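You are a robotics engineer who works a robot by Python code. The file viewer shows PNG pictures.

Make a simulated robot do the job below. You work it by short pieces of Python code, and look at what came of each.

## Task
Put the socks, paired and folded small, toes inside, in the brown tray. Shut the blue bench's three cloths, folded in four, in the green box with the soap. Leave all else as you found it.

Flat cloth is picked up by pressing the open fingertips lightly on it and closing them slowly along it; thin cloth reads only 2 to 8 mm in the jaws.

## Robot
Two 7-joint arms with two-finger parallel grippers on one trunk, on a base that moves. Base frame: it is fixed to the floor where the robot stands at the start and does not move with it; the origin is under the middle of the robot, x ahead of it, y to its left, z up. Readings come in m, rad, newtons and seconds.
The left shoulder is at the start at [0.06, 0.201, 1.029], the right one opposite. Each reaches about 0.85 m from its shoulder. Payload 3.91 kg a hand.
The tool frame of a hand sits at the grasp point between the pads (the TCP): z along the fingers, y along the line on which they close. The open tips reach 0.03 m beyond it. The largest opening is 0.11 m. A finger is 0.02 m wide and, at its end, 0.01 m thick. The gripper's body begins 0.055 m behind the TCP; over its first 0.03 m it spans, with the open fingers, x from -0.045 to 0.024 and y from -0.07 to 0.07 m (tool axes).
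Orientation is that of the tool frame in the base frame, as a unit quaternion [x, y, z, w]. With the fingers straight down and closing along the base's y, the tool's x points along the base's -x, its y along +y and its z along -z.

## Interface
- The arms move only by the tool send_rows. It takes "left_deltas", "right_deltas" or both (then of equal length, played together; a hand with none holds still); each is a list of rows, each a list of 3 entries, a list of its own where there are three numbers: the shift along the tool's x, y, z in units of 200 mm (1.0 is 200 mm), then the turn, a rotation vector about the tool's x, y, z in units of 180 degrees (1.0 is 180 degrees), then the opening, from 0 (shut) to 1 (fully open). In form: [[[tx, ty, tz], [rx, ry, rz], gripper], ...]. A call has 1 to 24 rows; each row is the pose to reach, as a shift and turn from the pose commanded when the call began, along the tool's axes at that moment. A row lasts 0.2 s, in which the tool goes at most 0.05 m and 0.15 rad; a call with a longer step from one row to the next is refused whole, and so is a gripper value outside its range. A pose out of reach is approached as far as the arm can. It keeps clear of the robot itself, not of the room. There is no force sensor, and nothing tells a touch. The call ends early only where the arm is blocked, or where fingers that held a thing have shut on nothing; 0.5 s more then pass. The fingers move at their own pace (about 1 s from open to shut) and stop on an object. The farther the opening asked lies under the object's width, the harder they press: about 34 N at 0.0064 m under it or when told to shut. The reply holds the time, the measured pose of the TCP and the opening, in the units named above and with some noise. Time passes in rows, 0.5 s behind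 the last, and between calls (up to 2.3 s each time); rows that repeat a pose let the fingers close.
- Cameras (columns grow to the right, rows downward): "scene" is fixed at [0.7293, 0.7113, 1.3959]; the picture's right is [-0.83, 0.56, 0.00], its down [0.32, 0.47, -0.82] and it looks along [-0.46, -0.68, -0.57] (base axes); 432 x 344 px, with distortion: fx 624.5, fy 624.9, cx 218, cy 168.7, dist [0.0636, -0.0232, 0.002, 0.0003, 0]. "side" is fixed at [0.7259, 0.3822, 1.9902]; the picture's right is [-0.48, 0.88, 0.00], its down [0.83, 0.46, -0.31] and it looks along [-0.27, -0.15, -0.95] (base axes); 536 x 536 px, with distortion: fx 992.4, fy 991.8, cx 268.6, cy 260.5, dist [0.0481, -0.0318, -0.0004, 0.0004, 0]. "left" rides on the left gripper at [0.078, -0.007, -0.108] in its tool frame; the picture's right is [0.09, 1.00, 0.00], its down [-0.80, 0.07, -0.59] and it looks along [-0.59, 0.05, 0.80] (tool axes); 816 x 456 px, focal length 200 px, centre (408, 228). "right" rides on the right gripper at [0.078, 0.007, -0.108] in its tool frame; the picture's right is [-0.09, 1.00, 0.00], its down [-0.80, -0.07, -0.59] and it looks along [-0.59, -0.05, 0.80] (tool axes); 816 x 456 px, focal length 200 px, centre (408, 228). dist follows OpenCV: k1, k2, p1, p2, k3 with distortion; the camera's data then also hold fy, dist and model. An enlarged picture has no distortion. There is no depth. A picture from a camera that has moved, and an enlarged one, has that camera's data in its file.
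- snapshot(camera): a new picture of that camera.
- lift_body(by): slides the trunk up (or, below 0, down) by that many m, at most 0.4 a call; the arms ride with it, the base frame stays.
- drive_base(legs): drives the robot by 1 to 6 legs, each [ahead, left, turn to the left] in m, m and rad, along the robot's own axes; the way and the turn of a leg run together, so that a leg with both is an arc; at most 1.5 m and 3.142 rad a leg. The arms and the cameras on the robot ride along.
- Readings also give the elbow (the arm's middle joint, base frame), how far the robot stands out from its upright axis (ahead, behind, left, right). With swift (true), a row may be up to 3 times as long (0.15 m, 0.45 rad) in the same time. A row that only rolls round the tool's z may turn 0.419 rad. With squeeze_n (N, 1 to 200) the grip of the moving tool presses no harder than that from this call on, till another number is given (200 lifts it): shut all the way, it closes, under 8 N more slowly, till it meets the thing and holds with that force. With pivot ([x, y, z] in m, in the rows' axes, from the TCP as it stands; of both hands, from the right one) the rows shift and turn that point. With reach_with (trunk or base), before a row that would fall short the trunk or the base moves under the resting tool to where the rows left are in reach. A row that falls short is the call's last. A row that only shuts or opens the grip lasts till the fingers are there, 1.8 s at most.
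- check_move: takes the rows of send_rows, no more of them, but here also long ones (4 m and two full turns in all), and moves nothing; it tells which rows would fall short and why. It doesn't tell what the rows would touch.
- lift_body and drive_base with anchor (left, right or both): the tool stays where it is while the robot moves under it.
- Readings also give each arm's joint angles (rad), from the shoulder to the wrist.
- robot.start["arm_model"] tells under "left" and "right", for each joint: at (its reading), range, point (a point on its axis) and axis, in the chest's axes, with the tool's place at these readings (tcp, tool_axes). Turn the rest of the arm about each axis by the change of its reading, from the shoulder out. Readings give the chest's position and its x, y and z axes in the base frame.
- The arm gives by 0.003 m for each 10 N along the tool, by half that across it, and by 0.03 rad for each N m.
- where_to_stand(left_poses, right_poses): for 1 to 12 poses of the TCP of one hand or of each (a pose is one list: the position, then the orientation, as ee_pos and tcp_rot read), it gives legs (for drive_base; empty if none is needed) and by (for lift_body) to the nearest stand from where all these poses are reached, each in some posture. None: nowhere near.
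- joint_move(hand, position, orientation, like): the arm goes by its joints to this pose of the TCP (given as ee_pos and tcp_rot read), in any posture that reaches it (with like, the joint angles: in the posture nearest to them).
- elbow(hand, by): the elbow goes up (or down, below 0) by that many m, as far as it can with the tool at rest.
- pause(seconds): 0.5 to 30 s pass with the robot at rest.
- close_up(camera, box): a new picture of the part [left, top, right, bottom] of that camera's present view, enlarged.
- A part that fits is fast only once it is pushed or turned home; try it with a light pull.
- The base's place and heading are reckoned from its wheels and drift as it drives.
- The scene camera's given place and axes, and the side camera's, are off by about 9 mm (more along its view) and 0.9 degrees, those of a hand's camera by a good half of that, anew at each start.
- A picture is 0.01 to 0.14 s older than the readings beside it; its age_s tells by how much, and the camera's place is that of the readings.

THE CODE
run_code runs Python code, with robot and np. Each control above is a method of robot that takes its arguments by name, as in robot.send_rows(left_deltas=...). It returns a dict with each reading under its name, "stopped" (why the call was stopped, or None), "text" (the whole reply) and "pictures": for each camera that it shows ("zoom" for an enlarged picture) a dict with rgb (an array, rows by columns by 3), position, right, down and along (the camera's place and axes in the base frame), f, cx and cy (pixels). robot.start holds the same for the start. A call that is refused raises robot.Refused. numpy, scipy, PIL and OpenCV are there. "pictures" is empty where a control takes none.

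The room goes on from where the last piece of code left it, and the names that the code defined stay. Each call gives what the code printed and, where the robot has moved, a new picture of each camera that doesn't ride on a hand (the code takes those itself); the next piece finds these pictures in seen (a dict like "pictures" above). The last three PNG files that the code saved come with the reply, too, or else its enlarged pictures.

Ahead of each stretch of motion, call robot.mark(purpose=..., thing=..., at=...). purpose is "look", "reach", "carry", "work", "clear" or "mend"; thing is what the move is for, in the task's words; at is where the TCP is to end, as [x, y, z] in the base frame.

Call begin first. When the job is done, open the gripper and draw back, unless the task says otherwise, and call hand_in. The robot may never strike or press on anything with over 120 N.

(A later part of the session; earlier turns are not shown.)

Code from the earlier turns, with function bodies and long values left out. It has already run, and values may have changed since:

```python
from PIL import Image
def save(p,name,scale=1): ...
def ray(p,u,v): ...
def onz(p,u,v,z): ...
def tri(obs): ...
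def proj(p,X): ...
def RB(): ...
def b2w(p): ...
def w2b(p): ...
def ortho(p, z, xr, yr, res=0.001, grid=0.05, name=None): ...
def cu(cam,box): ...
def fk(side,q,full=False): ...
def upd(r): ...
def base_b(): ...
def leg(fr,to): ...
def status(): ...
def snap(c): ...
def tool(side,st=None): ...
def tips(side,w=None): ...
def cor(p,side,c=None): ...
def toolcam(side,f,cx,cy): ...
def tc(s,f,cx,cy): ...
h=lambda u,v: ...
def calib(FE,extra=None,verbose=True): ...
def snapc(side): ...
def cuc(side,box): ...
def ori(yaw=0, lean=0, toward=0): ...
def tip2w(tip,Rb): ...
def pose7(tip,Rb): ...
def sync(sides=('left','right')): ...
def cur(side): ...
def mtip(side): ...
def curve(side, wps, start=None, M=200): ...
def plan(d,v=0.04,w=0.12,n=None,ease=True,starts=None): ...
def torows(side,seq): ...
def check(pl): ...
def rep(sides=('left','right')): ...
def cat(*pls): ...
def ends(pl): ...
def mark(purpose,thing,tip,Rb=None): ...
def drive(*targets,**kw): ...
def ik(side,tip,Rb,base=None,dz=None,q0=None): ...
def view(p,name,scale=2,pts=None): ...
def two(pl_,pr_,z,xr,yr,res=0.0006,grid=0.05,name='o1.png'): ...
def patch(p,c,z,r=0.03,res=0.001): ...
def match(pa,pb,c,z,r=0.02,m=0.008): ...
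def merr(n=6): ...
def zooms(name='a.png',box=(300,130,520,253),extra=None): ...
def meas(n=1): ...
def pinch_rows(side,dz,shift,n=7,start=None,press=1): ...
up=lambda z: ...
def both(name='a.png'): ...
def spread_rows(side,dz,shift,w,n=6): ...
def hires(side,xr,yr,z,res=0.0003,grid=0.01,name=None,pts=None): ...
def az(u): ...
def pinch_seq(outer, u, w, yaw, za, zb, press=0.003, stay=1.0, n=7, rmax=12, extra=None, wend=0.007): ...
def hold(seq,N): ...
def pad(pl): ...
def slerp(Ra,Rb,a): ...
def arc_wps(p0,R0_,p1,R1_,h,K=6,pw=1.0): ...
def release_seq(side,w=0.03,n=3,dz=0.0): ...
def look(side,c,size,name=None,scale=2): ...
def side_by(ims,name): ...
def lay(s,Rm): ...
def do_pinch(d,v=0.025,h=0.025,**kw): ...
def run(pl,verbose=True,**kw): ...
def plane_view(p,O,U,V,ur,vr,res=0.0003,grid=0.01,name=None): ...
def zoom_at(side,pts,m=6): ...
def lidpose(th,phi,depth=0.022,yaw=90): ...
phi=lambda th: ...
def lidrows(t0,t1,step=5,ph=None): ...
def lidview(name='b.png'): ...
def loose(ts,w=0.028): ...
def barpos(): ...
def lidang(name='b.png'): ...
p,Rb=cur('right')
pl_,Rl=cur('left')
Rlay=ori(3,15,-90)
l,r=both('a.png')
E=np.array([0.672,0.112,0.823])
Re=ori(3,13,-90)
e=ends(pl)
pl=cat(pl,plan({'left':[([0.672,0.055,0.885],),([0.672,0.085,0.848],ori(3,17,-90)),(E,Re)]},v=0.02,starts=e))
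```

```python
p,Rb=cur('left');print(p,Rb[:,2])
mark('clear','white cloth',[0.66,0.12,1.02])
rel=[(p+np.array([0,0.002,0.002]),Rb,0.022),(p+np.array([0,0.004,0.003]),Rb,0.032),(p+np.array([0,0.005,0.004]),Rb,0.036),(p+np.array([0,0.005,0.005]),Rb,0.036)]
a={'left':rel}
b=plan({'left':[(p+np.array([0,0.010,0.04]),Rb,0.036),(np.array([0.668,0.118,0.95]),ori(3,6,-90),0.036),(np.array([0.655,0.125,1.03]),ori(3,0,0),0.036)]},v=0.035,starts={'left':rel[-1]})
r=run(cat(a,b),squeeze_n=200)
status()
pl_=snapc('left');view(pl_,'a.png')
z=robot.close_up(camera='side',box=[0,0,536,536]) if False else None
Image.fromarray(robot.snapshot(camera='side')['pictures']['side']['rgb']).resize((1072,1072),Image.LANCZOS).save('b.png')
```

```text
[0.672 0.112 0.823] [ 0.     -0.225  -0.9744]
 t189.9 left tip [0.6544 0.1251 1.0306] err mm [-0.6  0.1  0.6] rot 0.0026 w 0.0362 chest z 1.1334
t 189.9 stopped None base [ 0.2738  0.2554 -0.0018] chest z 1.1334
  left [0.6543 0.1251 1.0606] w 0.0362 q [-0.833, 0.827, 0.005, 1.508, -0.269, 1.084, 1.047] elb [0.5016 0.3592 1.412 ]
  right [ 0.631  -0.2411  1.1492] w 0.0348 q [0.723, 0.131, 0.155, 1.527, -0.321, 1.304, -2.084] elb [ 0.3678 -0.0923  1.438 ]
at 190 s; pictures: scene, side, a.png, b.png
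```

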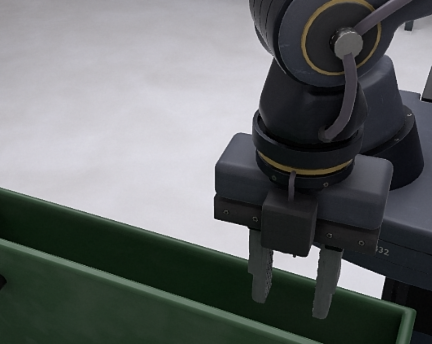

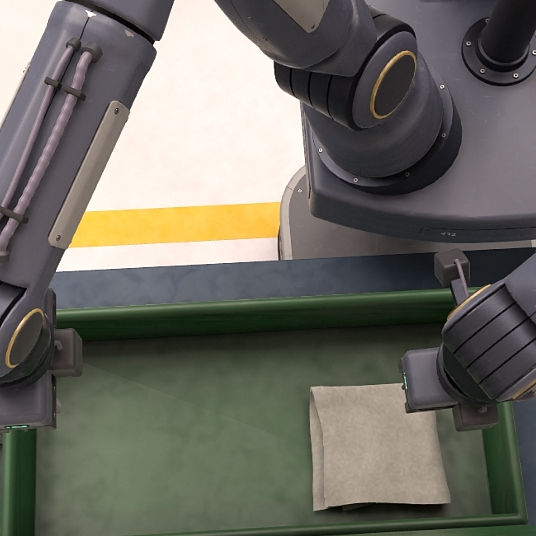

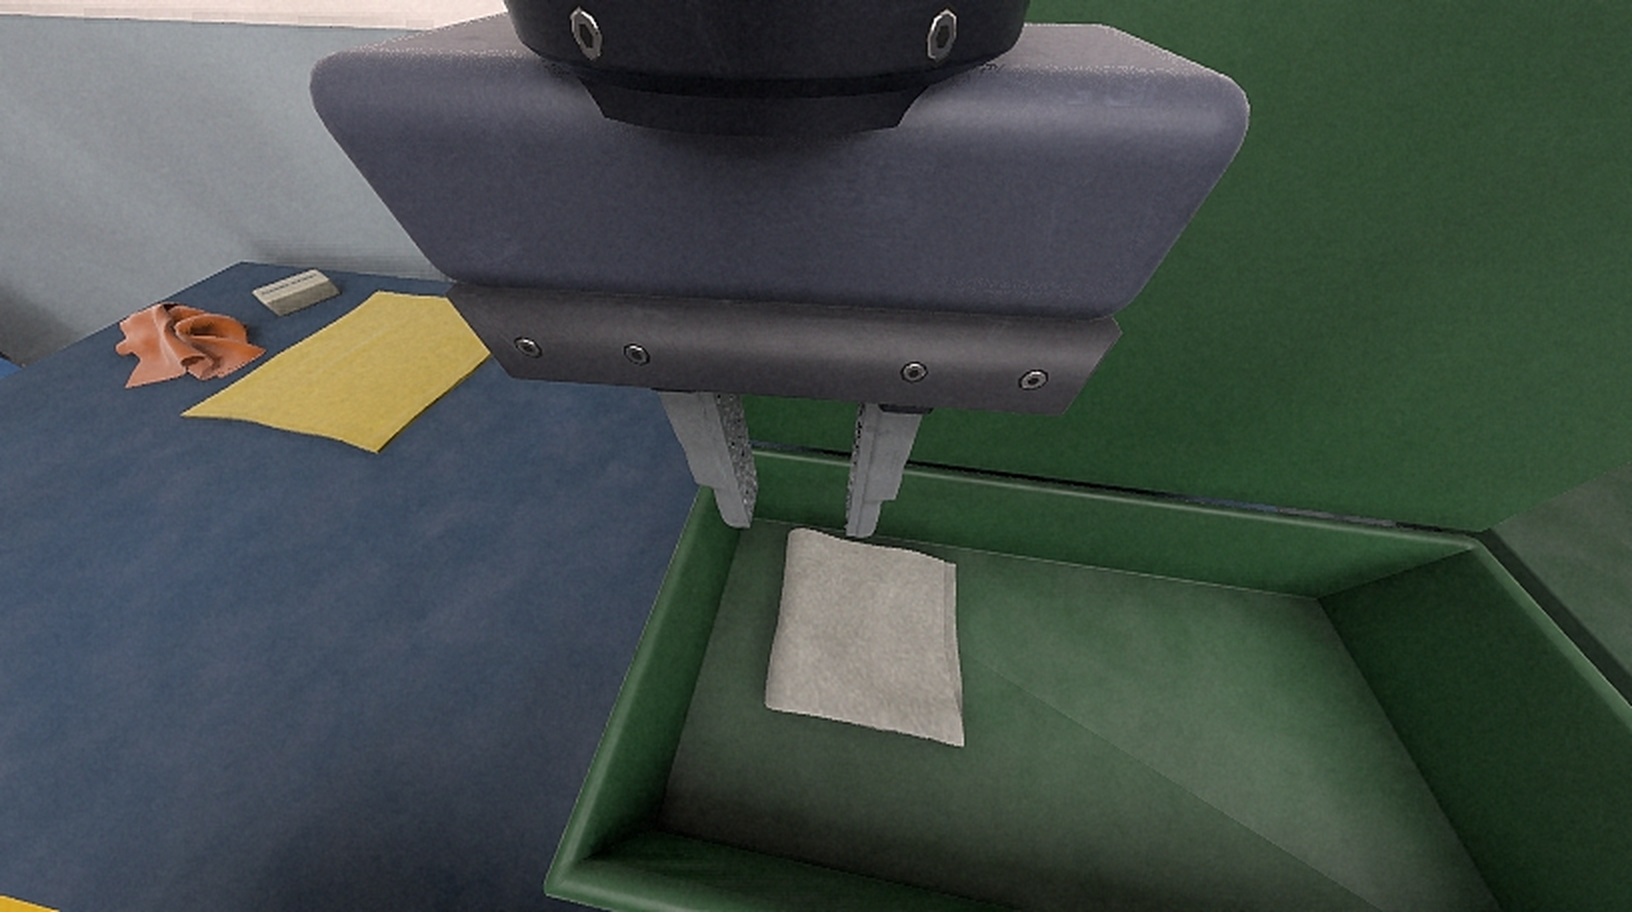

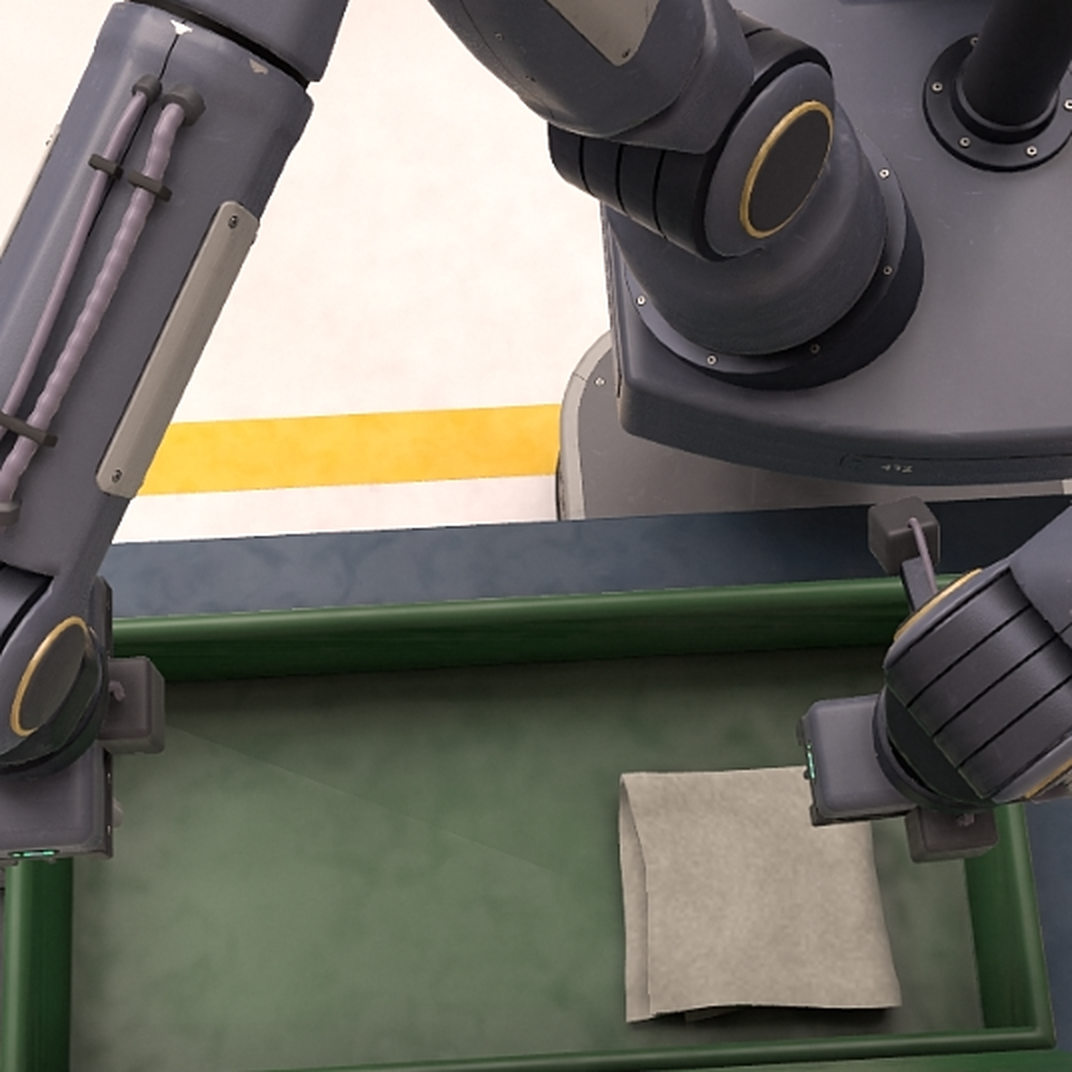

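```python
pl0=snapc('left')
ortho(pl0,0.803,(0.7,1.15),(0.55,1.28),0.0007,0.05,'o0.png')
mark('reach','yellow cloth',[0.58,0.66,1.03])
drive([0.20,0.79,0.0])
pl_=snapc('left');pr_=snapc('right')
view(pl_,'a.png')
hires('left',(0.72,1.12),(0.58,1.0),0.803,0.0005,0.02,name='o1.png')
```

```text
t 193.1 stopped None base [ 0.1997  0.7879 -0.0018] chest z 1.1334
  left [0.5831 0.6592 1.06  ] w 0.0362 q [-0.833, 0.829, 0.005, 1.506, -0.269, 1.084, 1.047] elb [0.431  0.8931 1.411 ]
  right [0.5589 0.2929 1.1486] w 0.0348 q [0.724, 0.133, 0.154, 1.527, -0.321, 1.304, -2.086] elb [0.2956 0.4427 1.438 ]
at 193 s; pictures: scene, side, o0.png, a.png, o1.png
```

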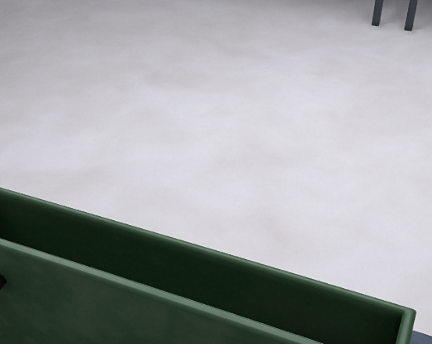

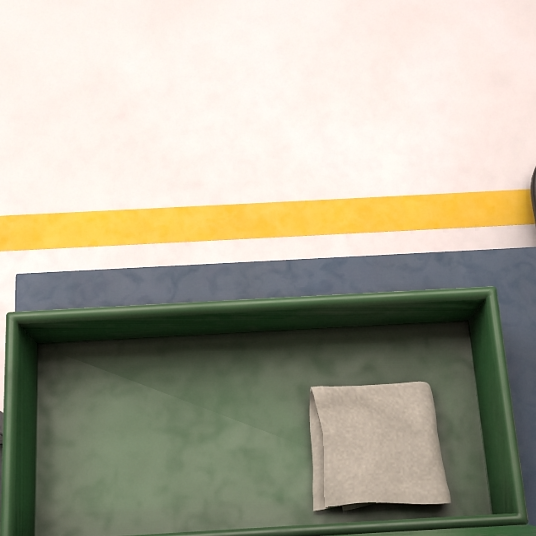

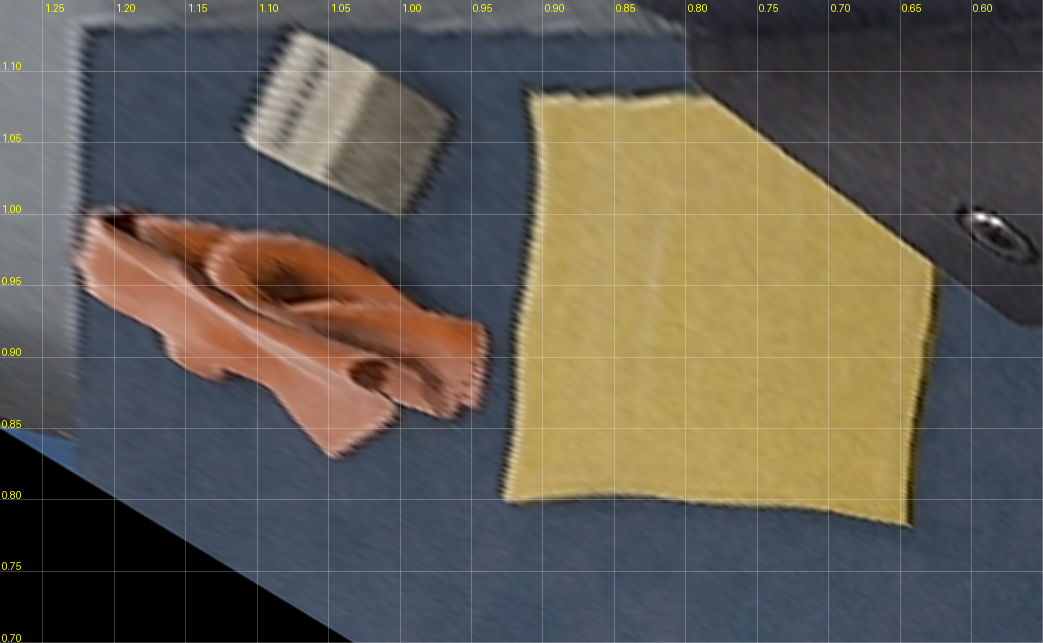

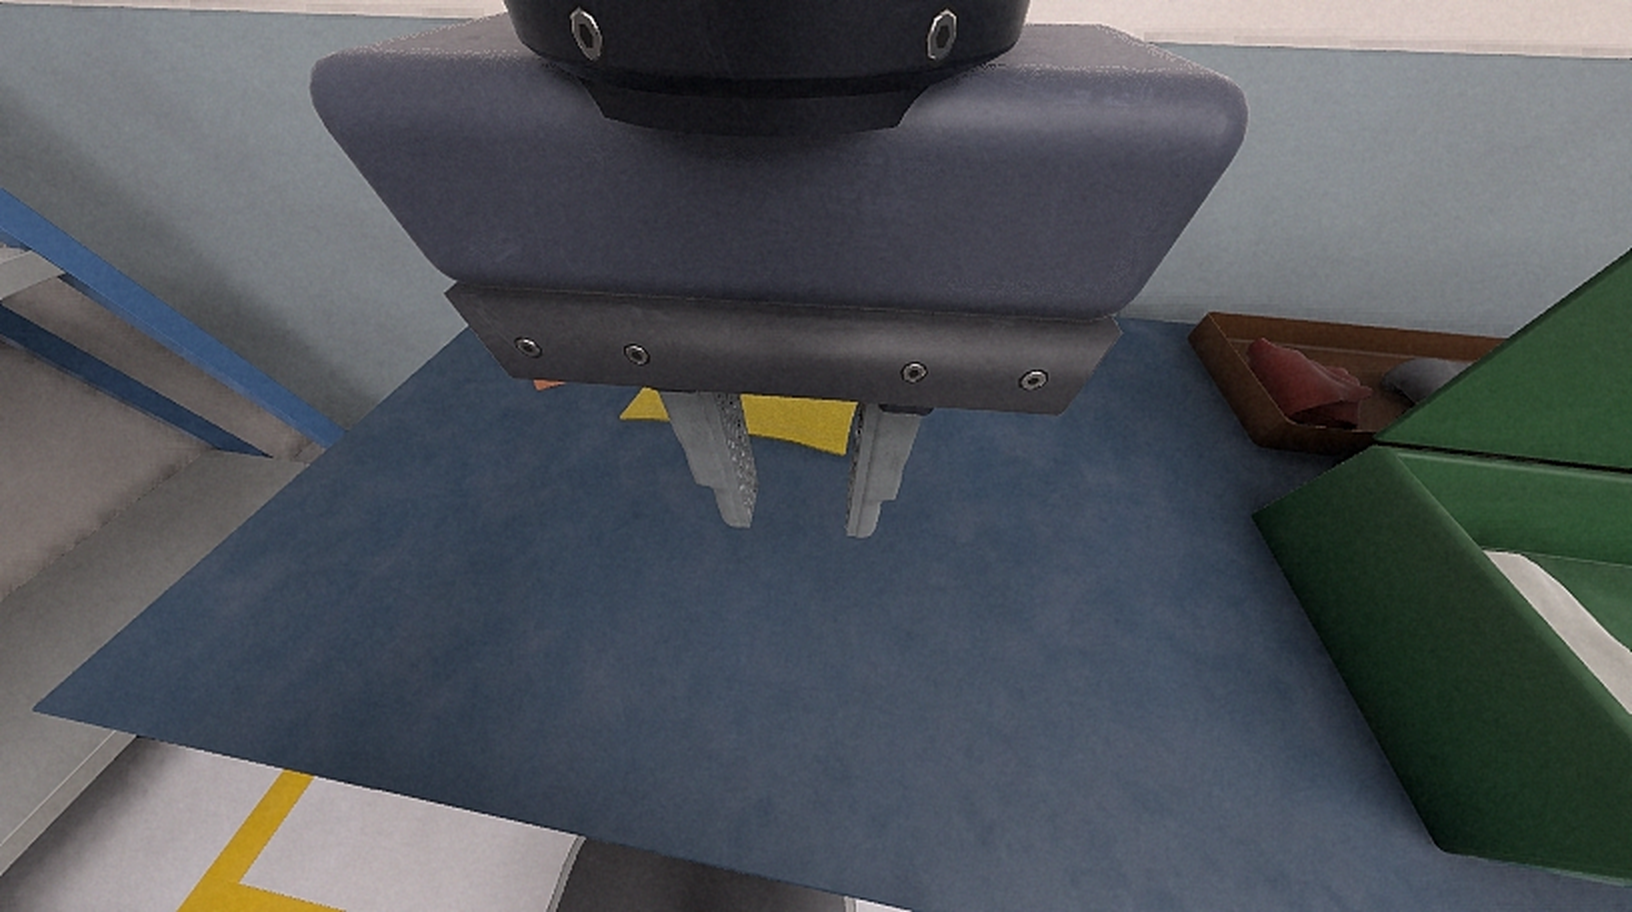

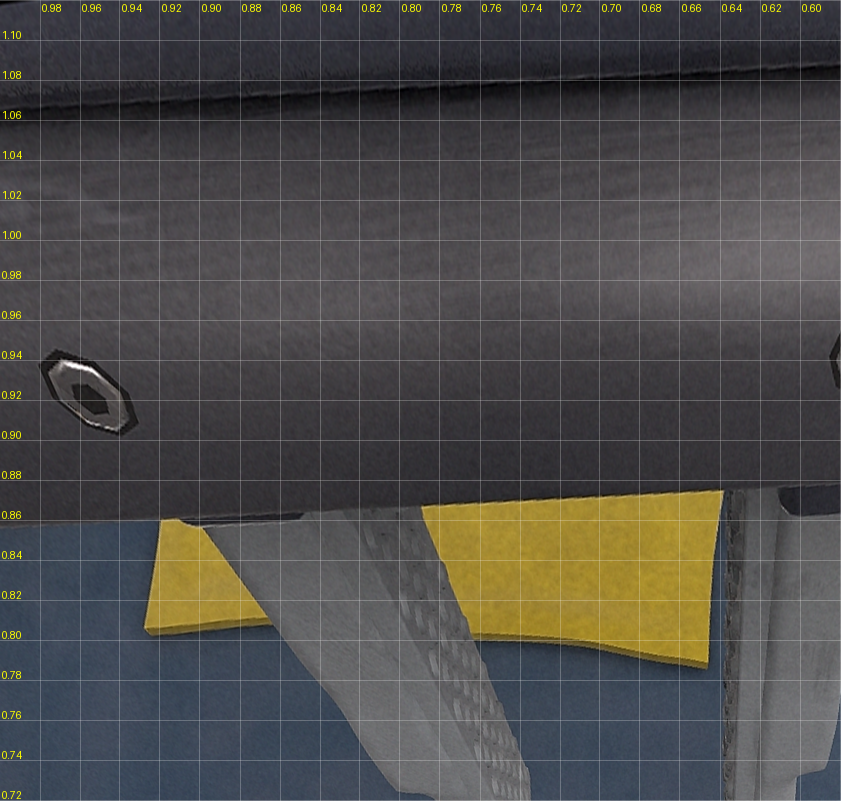

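```python
NR=np.array([0.787,0.646]);NL=np.array([0.804,0.927])
e=(NL-NR)/np.linalg.norm(NL-NR);u=np.array([e[1],-e[0]]);a0=az(u);print(u,a0)
fl,ql=pinch_seq(NL-0.016*e+0.006*u,u,0.036,-90+a0,0.804,0.804)
fr,qr=pinch_seq(NR+0.016*e+0.006*u,u,0.036,90+a0,0.804,0.804)
print(fl[0],fr[0])
mark('reach','yellow cloth',fl[0])
pl=plan({'left':[(np.array([0.72,0.86,0.98]),ori(-55),0.036),(fl[0]+up(0.06),fl[1],0.036)],
         'right':[(np.array([0.66,0.53,1.02]),ori(88),0.036),(fr[0]+up(0.06),fr[1],0.036)]},v=0.045,w=0.135)
r=run(pl)
status()
a=hires('left',(0.76,0.88),(0.86,0.98),0.804,0.0002,0.01,pts=[fl[0][:2]-0.018*u,fl[0][:2]+0.018*u])
b=hires('right',(0.75,0.87),(0.60,0.72),0.804,0.0002,0.01,pts=[fr[0][:2]-0.018*u,fr[0][:2]+0.018*u])
M=Image.new('RGB',(a.width+b.width+6,max(a.height,b.height)));M.paste(a,(0,0));M.paste(b,(a.width+6,0));M.save('o1.png')
pl_=snapc('left');pr_=snapc('right')
two(pl_,pr_,0.804,(0.72,1.14),(0.56,1.04),0.0006,0.05,'o2.png')
view(pl_,'a.png')
```

```text
[ 0.9982 -0.0604] -3.4620730561350945
[0.827  0.9096 0.801 ] [0.8119 0.6605 0.801 ]
 t197.2 left tip [0.8269 0.9096 0.8614] err mm [-0.1  0.   0.4] rot 0.0067 w 0.0362 chest z 1.1334
 t197.2 right tip [0.8115 0.6623 0.8621] err mm [-0.4  1.8  1.1] rot 0.005 w 0.0348 chest z 1.1334
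t 197.2 stopped None base [ 0.1997  0.7877 -0.0018] chest z 1.1334
  left [0.8271 0.9096 0.8914] w 0.0362 q [0.002, 1.201, 0.234, 1.016, -0.656, 1.072, -1.176] elb [0.5786 1.0298 1.248 ]
  right [0.8115 0.6624 0.8921] w 0.0348 q [0.002, 1.161, 0.227, 1.11, -0.668, 1.028, -1.025] elb [0.5717 0.5382 1.26  ]
at 197 s; pictures: scene, side, o1.png, o2.png, a.png
```

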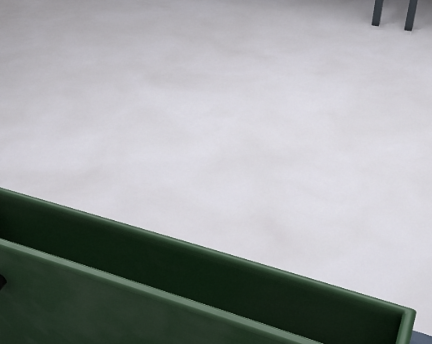

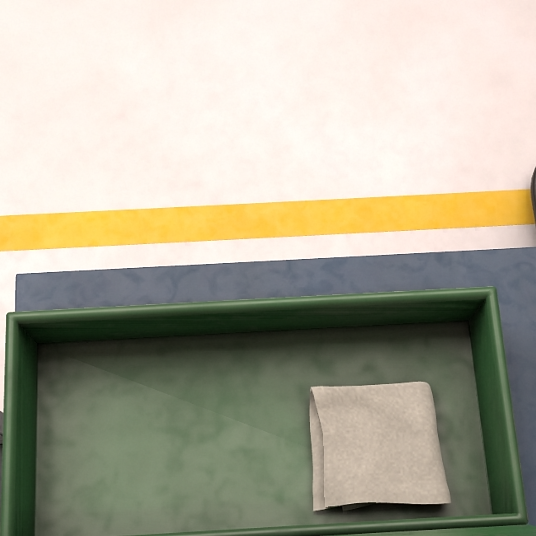

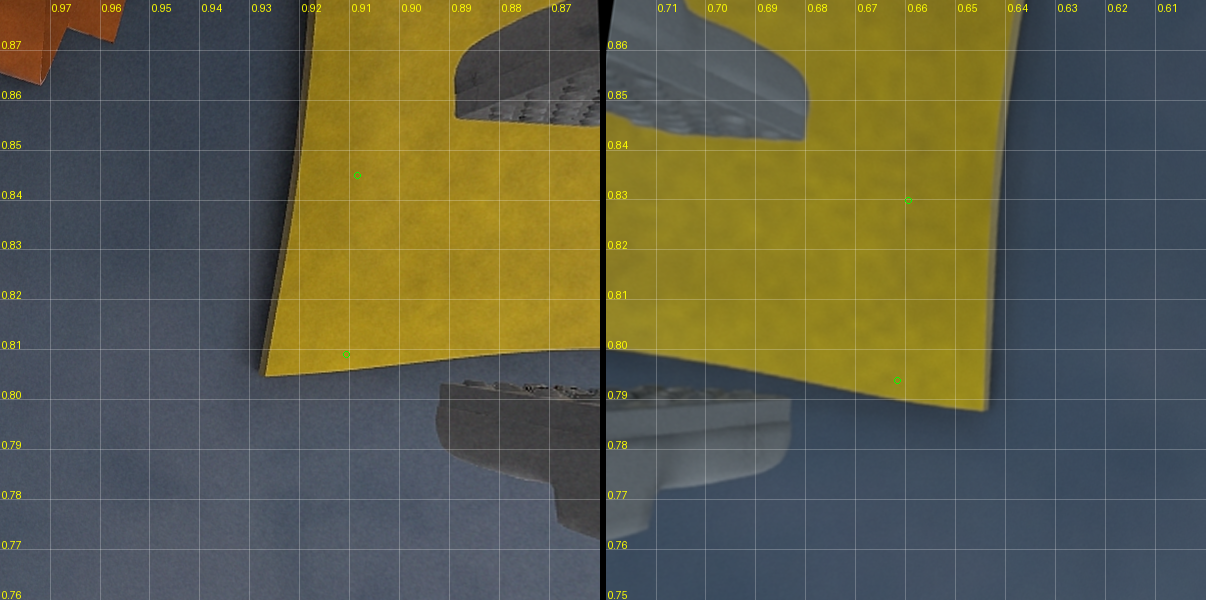

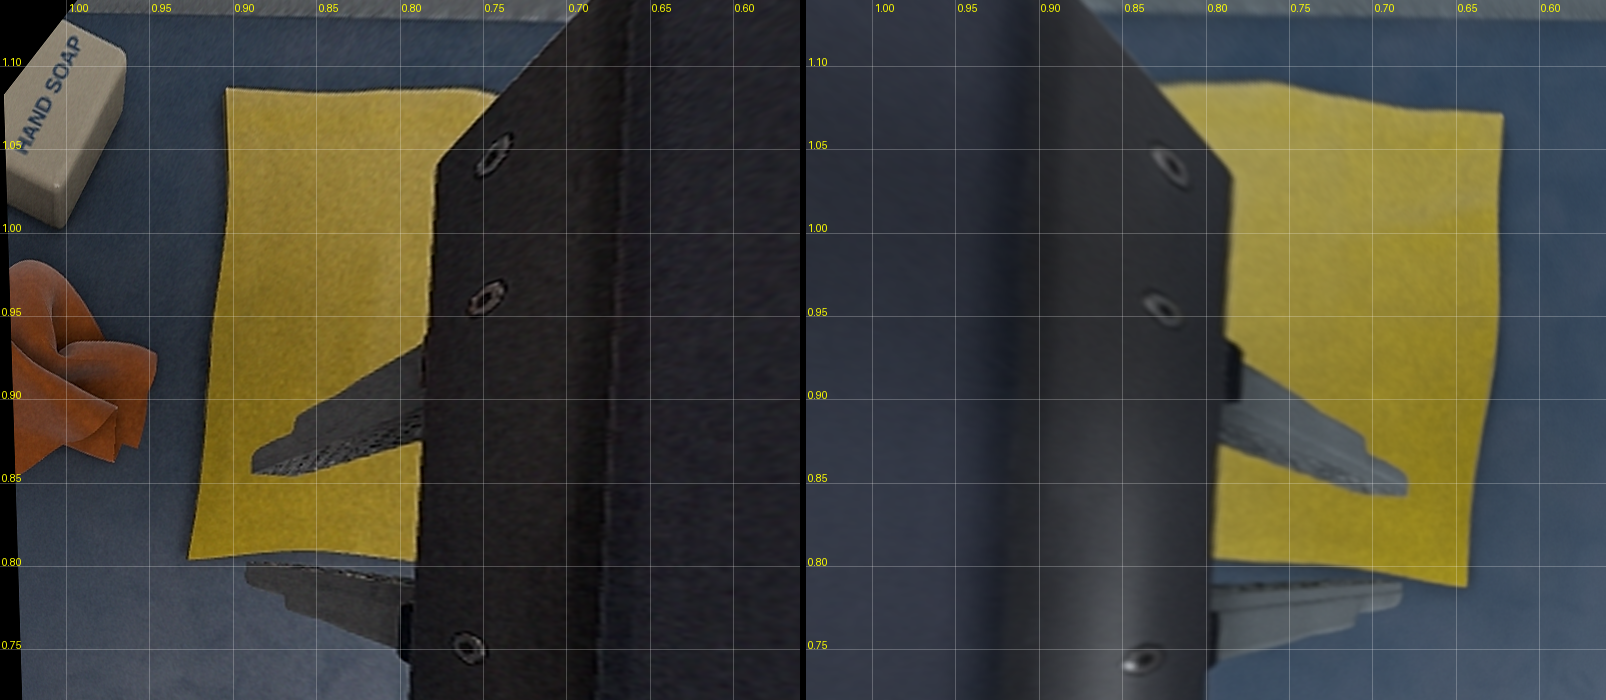

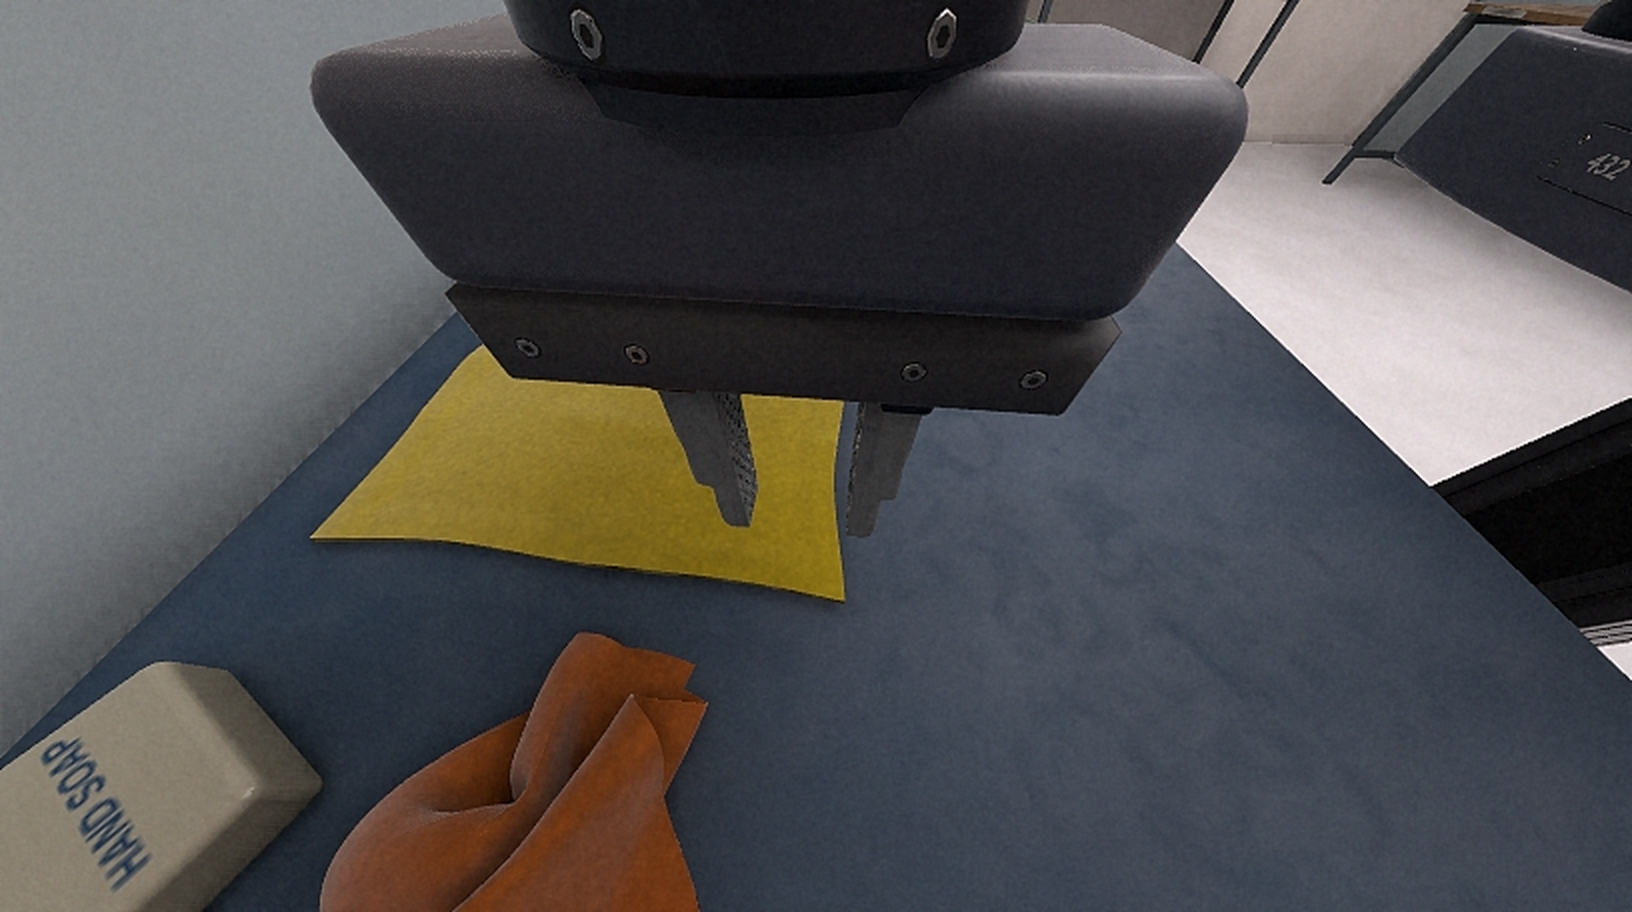

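```python
OR={'A':snapc('left')}
OR['Az'],im=look('left',(0.9,0.99,0.81),0.2,'b.png')
fl,ql=pinch_seq((0.8125,0.907),u,0.036,-90+a0,0.804,0.804)
fr,qr=pinch_seq((0.7965,0.6595),u,0.036,90+a0,0.804,0.804)
mark('reach','yellow cloth',ql[-1][0])
r=do_pinch({'left':(fl,ql),'right':(fr,qr)})
_,a=look('left',cur('left')[0],0.12,scale=1);_,b=look('right',cur('right')[0],0.12,scale=1)
M=Image.new('RGB',(a.width+b.width+6,a.height));M.paste(a,(0,0));M.paste(b,(a.width+6,0));M.save('a.png')
```

```text
t205.2 left tip [0.8447 0.9054 0.8034] err mm [-0.2  0.3  2.4] rot 0.0022 w 0.004 chest z 1.1325
 t205.2 right tip [0.8292 0.6589 0.8037] err mm [0.2 1.3 2.7] rot 0.0046 w 0.0042 chest z 1.1325
at 205 s; pictures: scene, side, b.png, a.png
```

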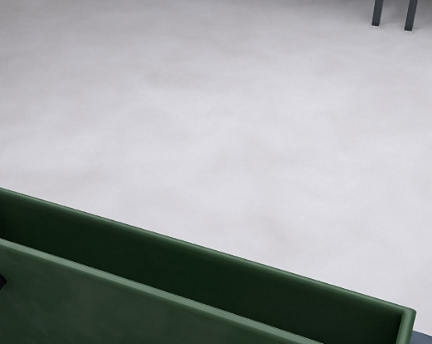

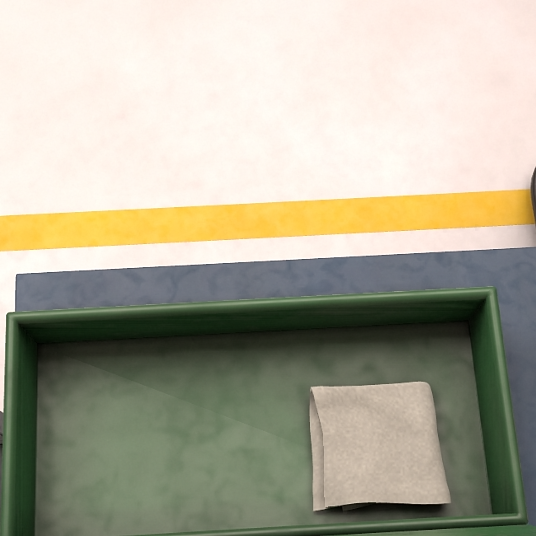

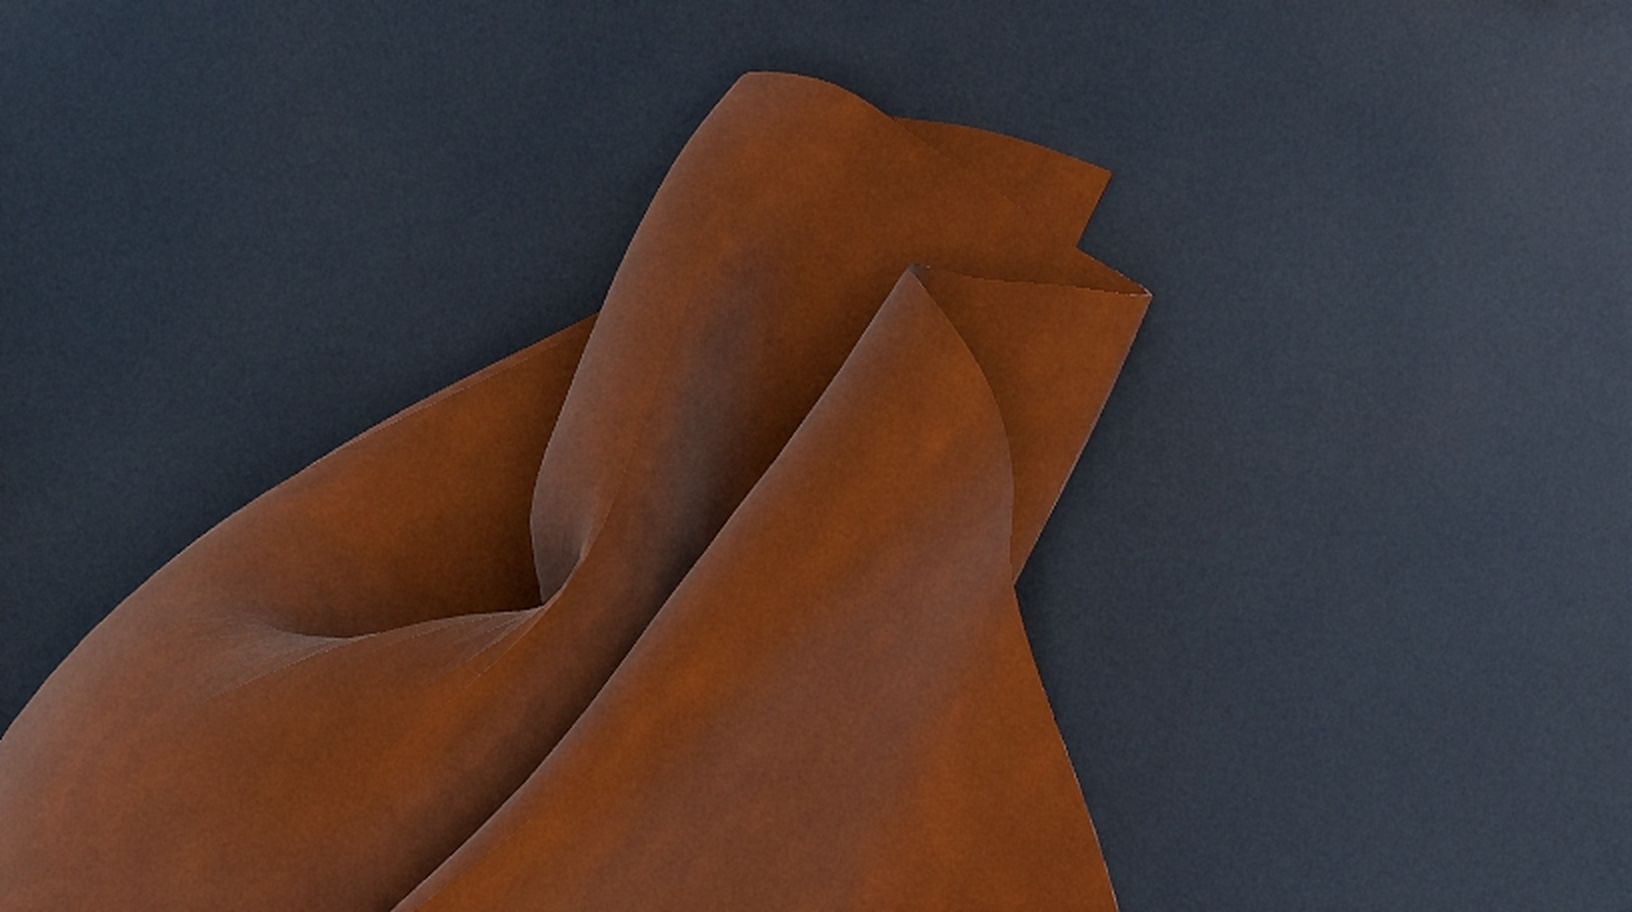

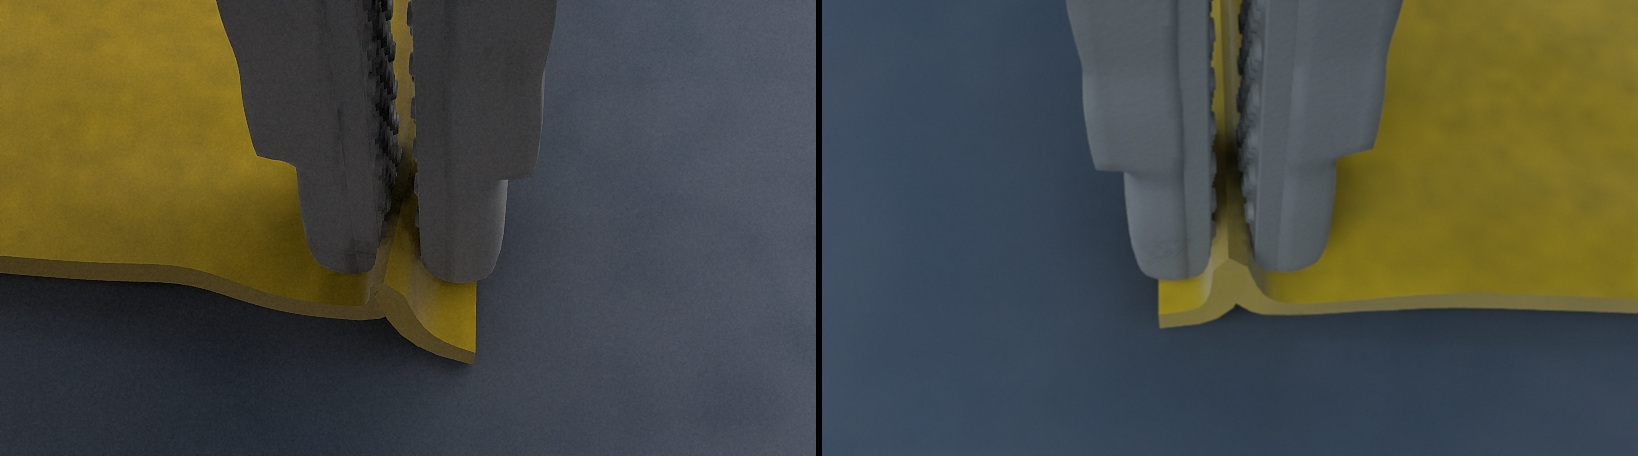

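```python
OR['B']=snapc('left')
pL,RL=cur('left');pR,RR=cur('right')
EL=np.array([0.512,0.909,0.845]);ER=np.array([0.512,0.661,0.845])
mark('work','yellow cloth',EL)
pl=plan({'left':[(pL+np.array([-0.012,0,0.016]),RL,0),(np.array([0.70,0.908,0.826]),ori(-90),0),(EL,ori(-90),0)],
         'right':[(pR+np.array([-0.012,0,0.016]),RR,0),(np.array([0.698,0.660,0.826]),ori(90),0),(ER,ori(90),0)]},v=0.03)
r=run(pl);status()
pl_=snapc('left');pr_=snapc('right')
two(pl_,pr_,0.804,(0.44,0.84),(0.58,0.99),0.0005,0.02,'o2.png')
view(pl_,'a.png')
```

```text
t208.8 left tip [0.512  0.9095 0.8452] err mm [0.  0.5 0.2] rot 0.0046 w 0.004 chest z 1.1325
 t208.8 right tip [0.512  0.6621 0.8455] err mm [0.  1.1 0.5] rot 0.0022 w 0.0042 chest z 1.1325
t 208.8 stopped None base [ 0.1997  0.7877 -0.0018] chest z 1.1325
  left [0.512  0.9096 0.8752] w 0.004 q [-0.405, 0.81, -0.204, 2.309, -1.002, 0.223, -0.312] elb [0.4878 0.9767 1.385 ]
  right [0.512  0.662  0.8755] w 0.0042 q [-0.38, 0.805, -0.178, 2.309, -1.061, 0.244, -0.265] elb [0.4885 0.5899 1.384 ]
at 209 s; pictures: scene, side, o2.png, a.png
```

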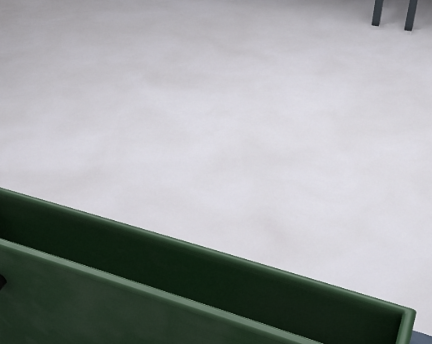

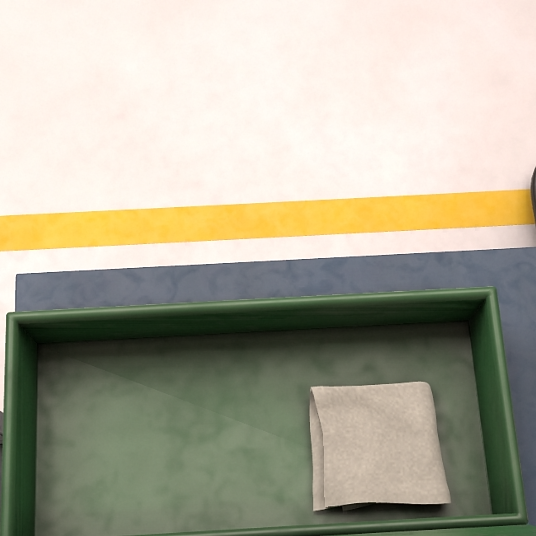

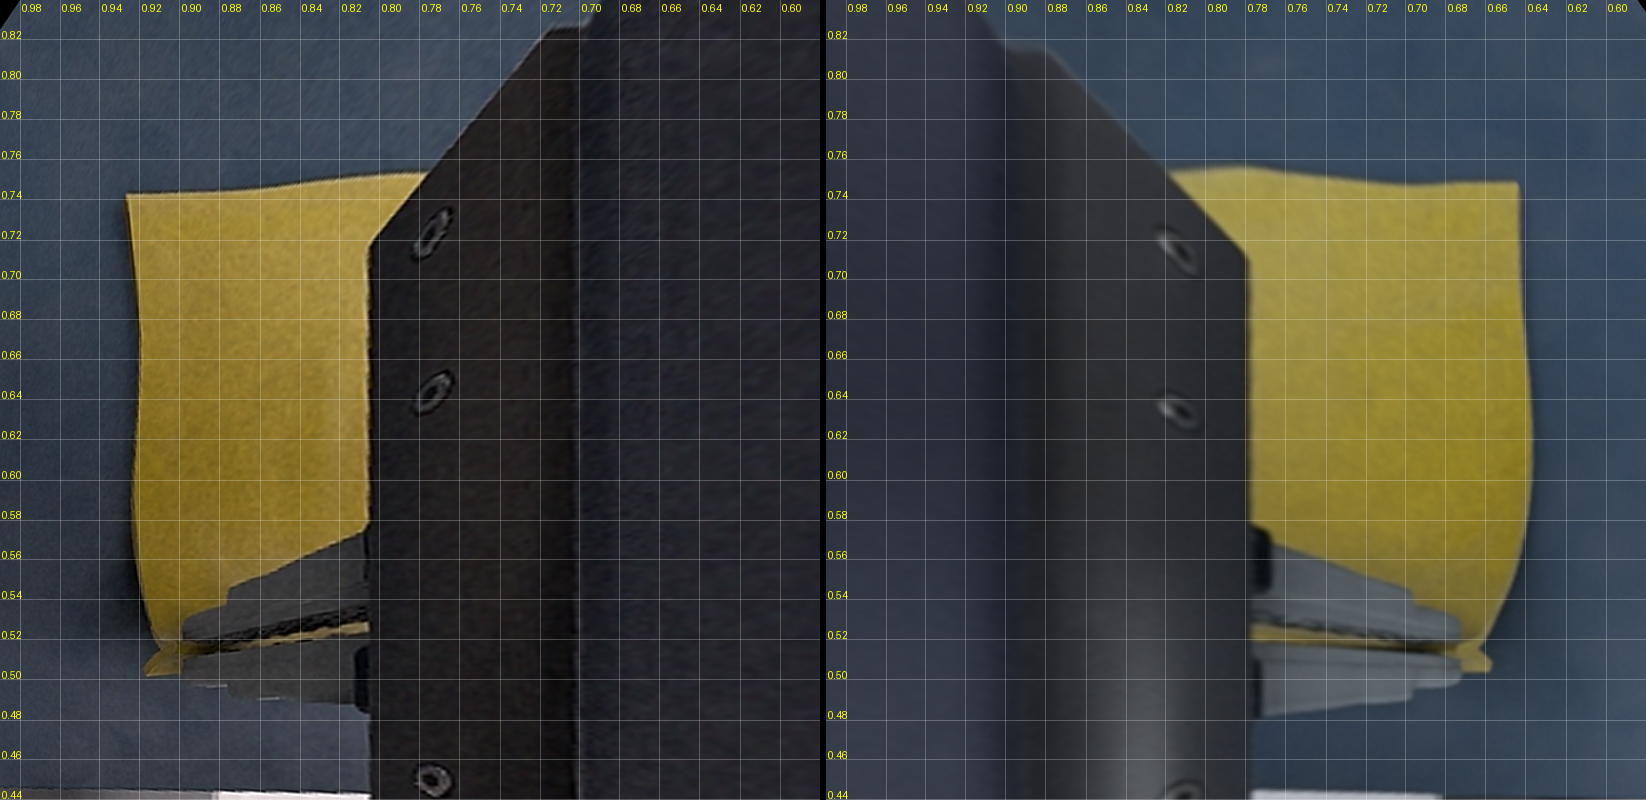

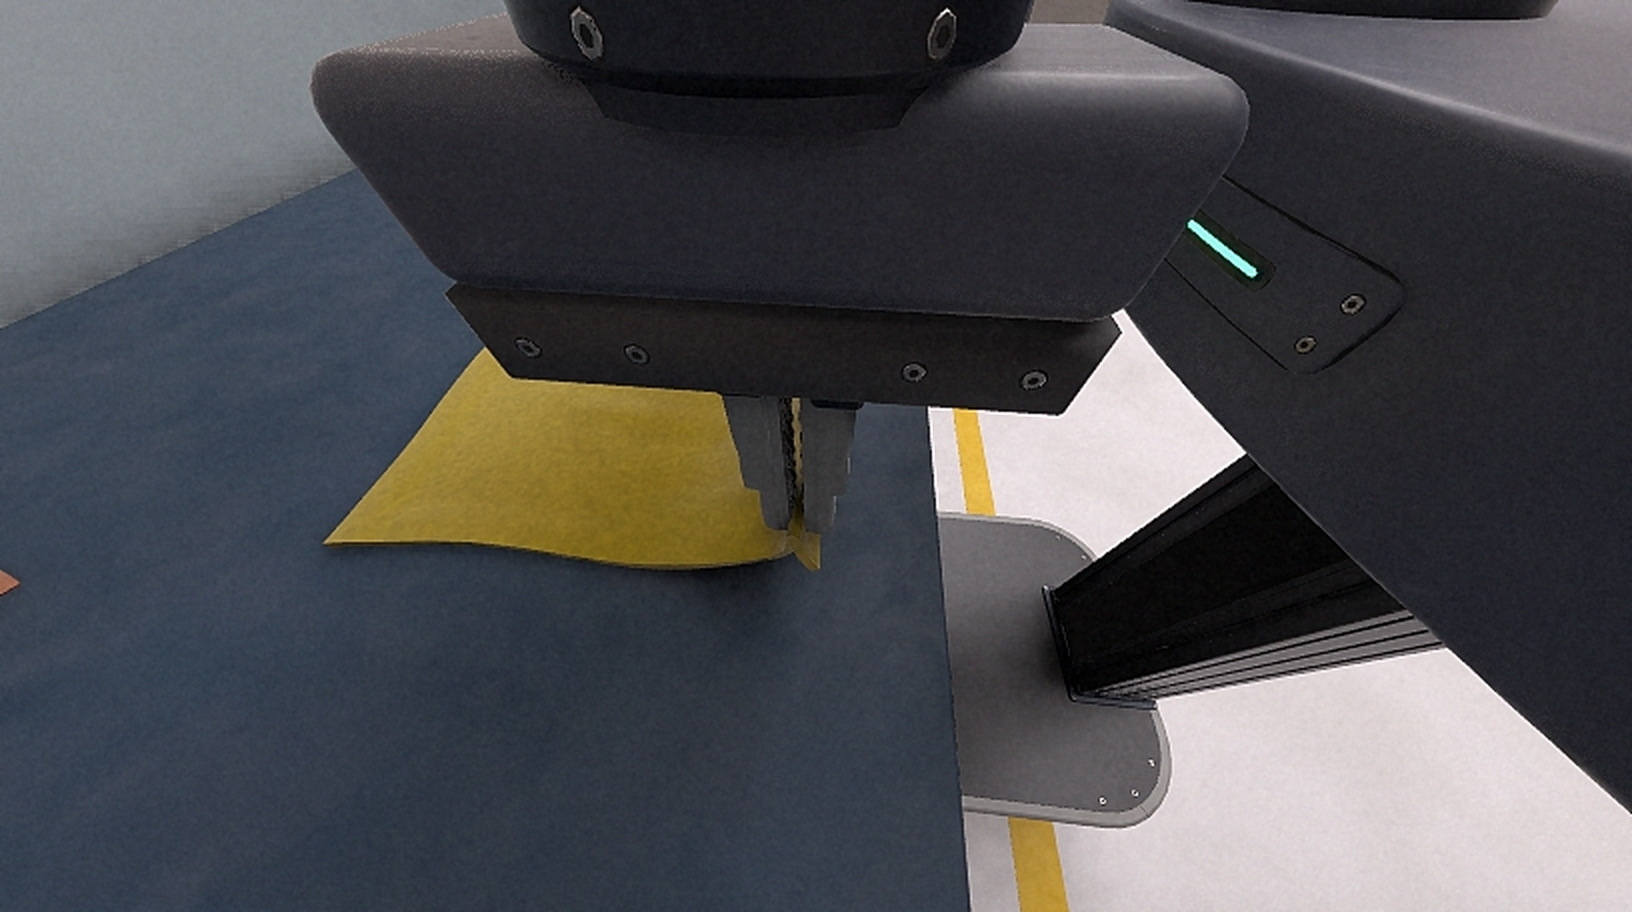

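```python
pL,RL=cur('left');pR,RR=cur('right')
GL=np.array([0.706,0.9075,0.820]);GRt=np.array([0.712,0.660,0.820])
RLe=ori(-90,35,180);RRe=ori(90,35,180)
mark('work','yellow cloth',GL,RLe)
pl=plan({'left':[(p,R_,0) for p,R_ in arc_wps(pL,RL,GL,RLe,0.053)],'right':[(p,R_,0) for p,R_ in arc_wps(pR,RR,GRt,RRe,0.053)]},v=0.025,w=0.1)
r=run(pl);status()
pl_=snapc('left');pr_=snapc('right')
two(pl_,pr_,0.806,(0.55,0.82),(0.58,0.99),0.0005,0.02,'o2.png')
_,a=look('left',cur('left')[0],0.2,scale=1);_,b=look('right',cur('right')[0],0.2,scale=1)
M=Image.new('RGB',(a.width+b.width+6,a.height));M.paste(a,(0,0));M.paste(b,(a.width+6,0));M.save('a.png')
```

```text
t211.7 left tip [0.7052 0.908  0.8198] err mm [-0.8  0.5 -0.2] rot 0.0081 w 0.004 chest z 1.1332
 t211.7 right tip [0.7117 0.6612 0.8198] err mm [-0.3  1.2 -0.2] rot 0.0021 w 0.0042 chest z 1.1332
t 211.7 stopped None base [ 0.1997  0.7877 -0.0018] chest z 1.1332
  left [0.7223 0.9082 0.8445] w 0.004 q [0.033, 1.4, 0.22, 0.867, -0.449, 1.56, -1.216] elb [0.5959 1.0178 1.183 ]
  right [0.7289 0.6613 0.8444] w 0.0042 q [0.042, 1.429, 0.251, 0.808, -0.489, 1.604, -1.223] elb [0.5967 0.5556 1.173 ]
at 212 s; pictures: scene, side, o2.png, a.png
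```

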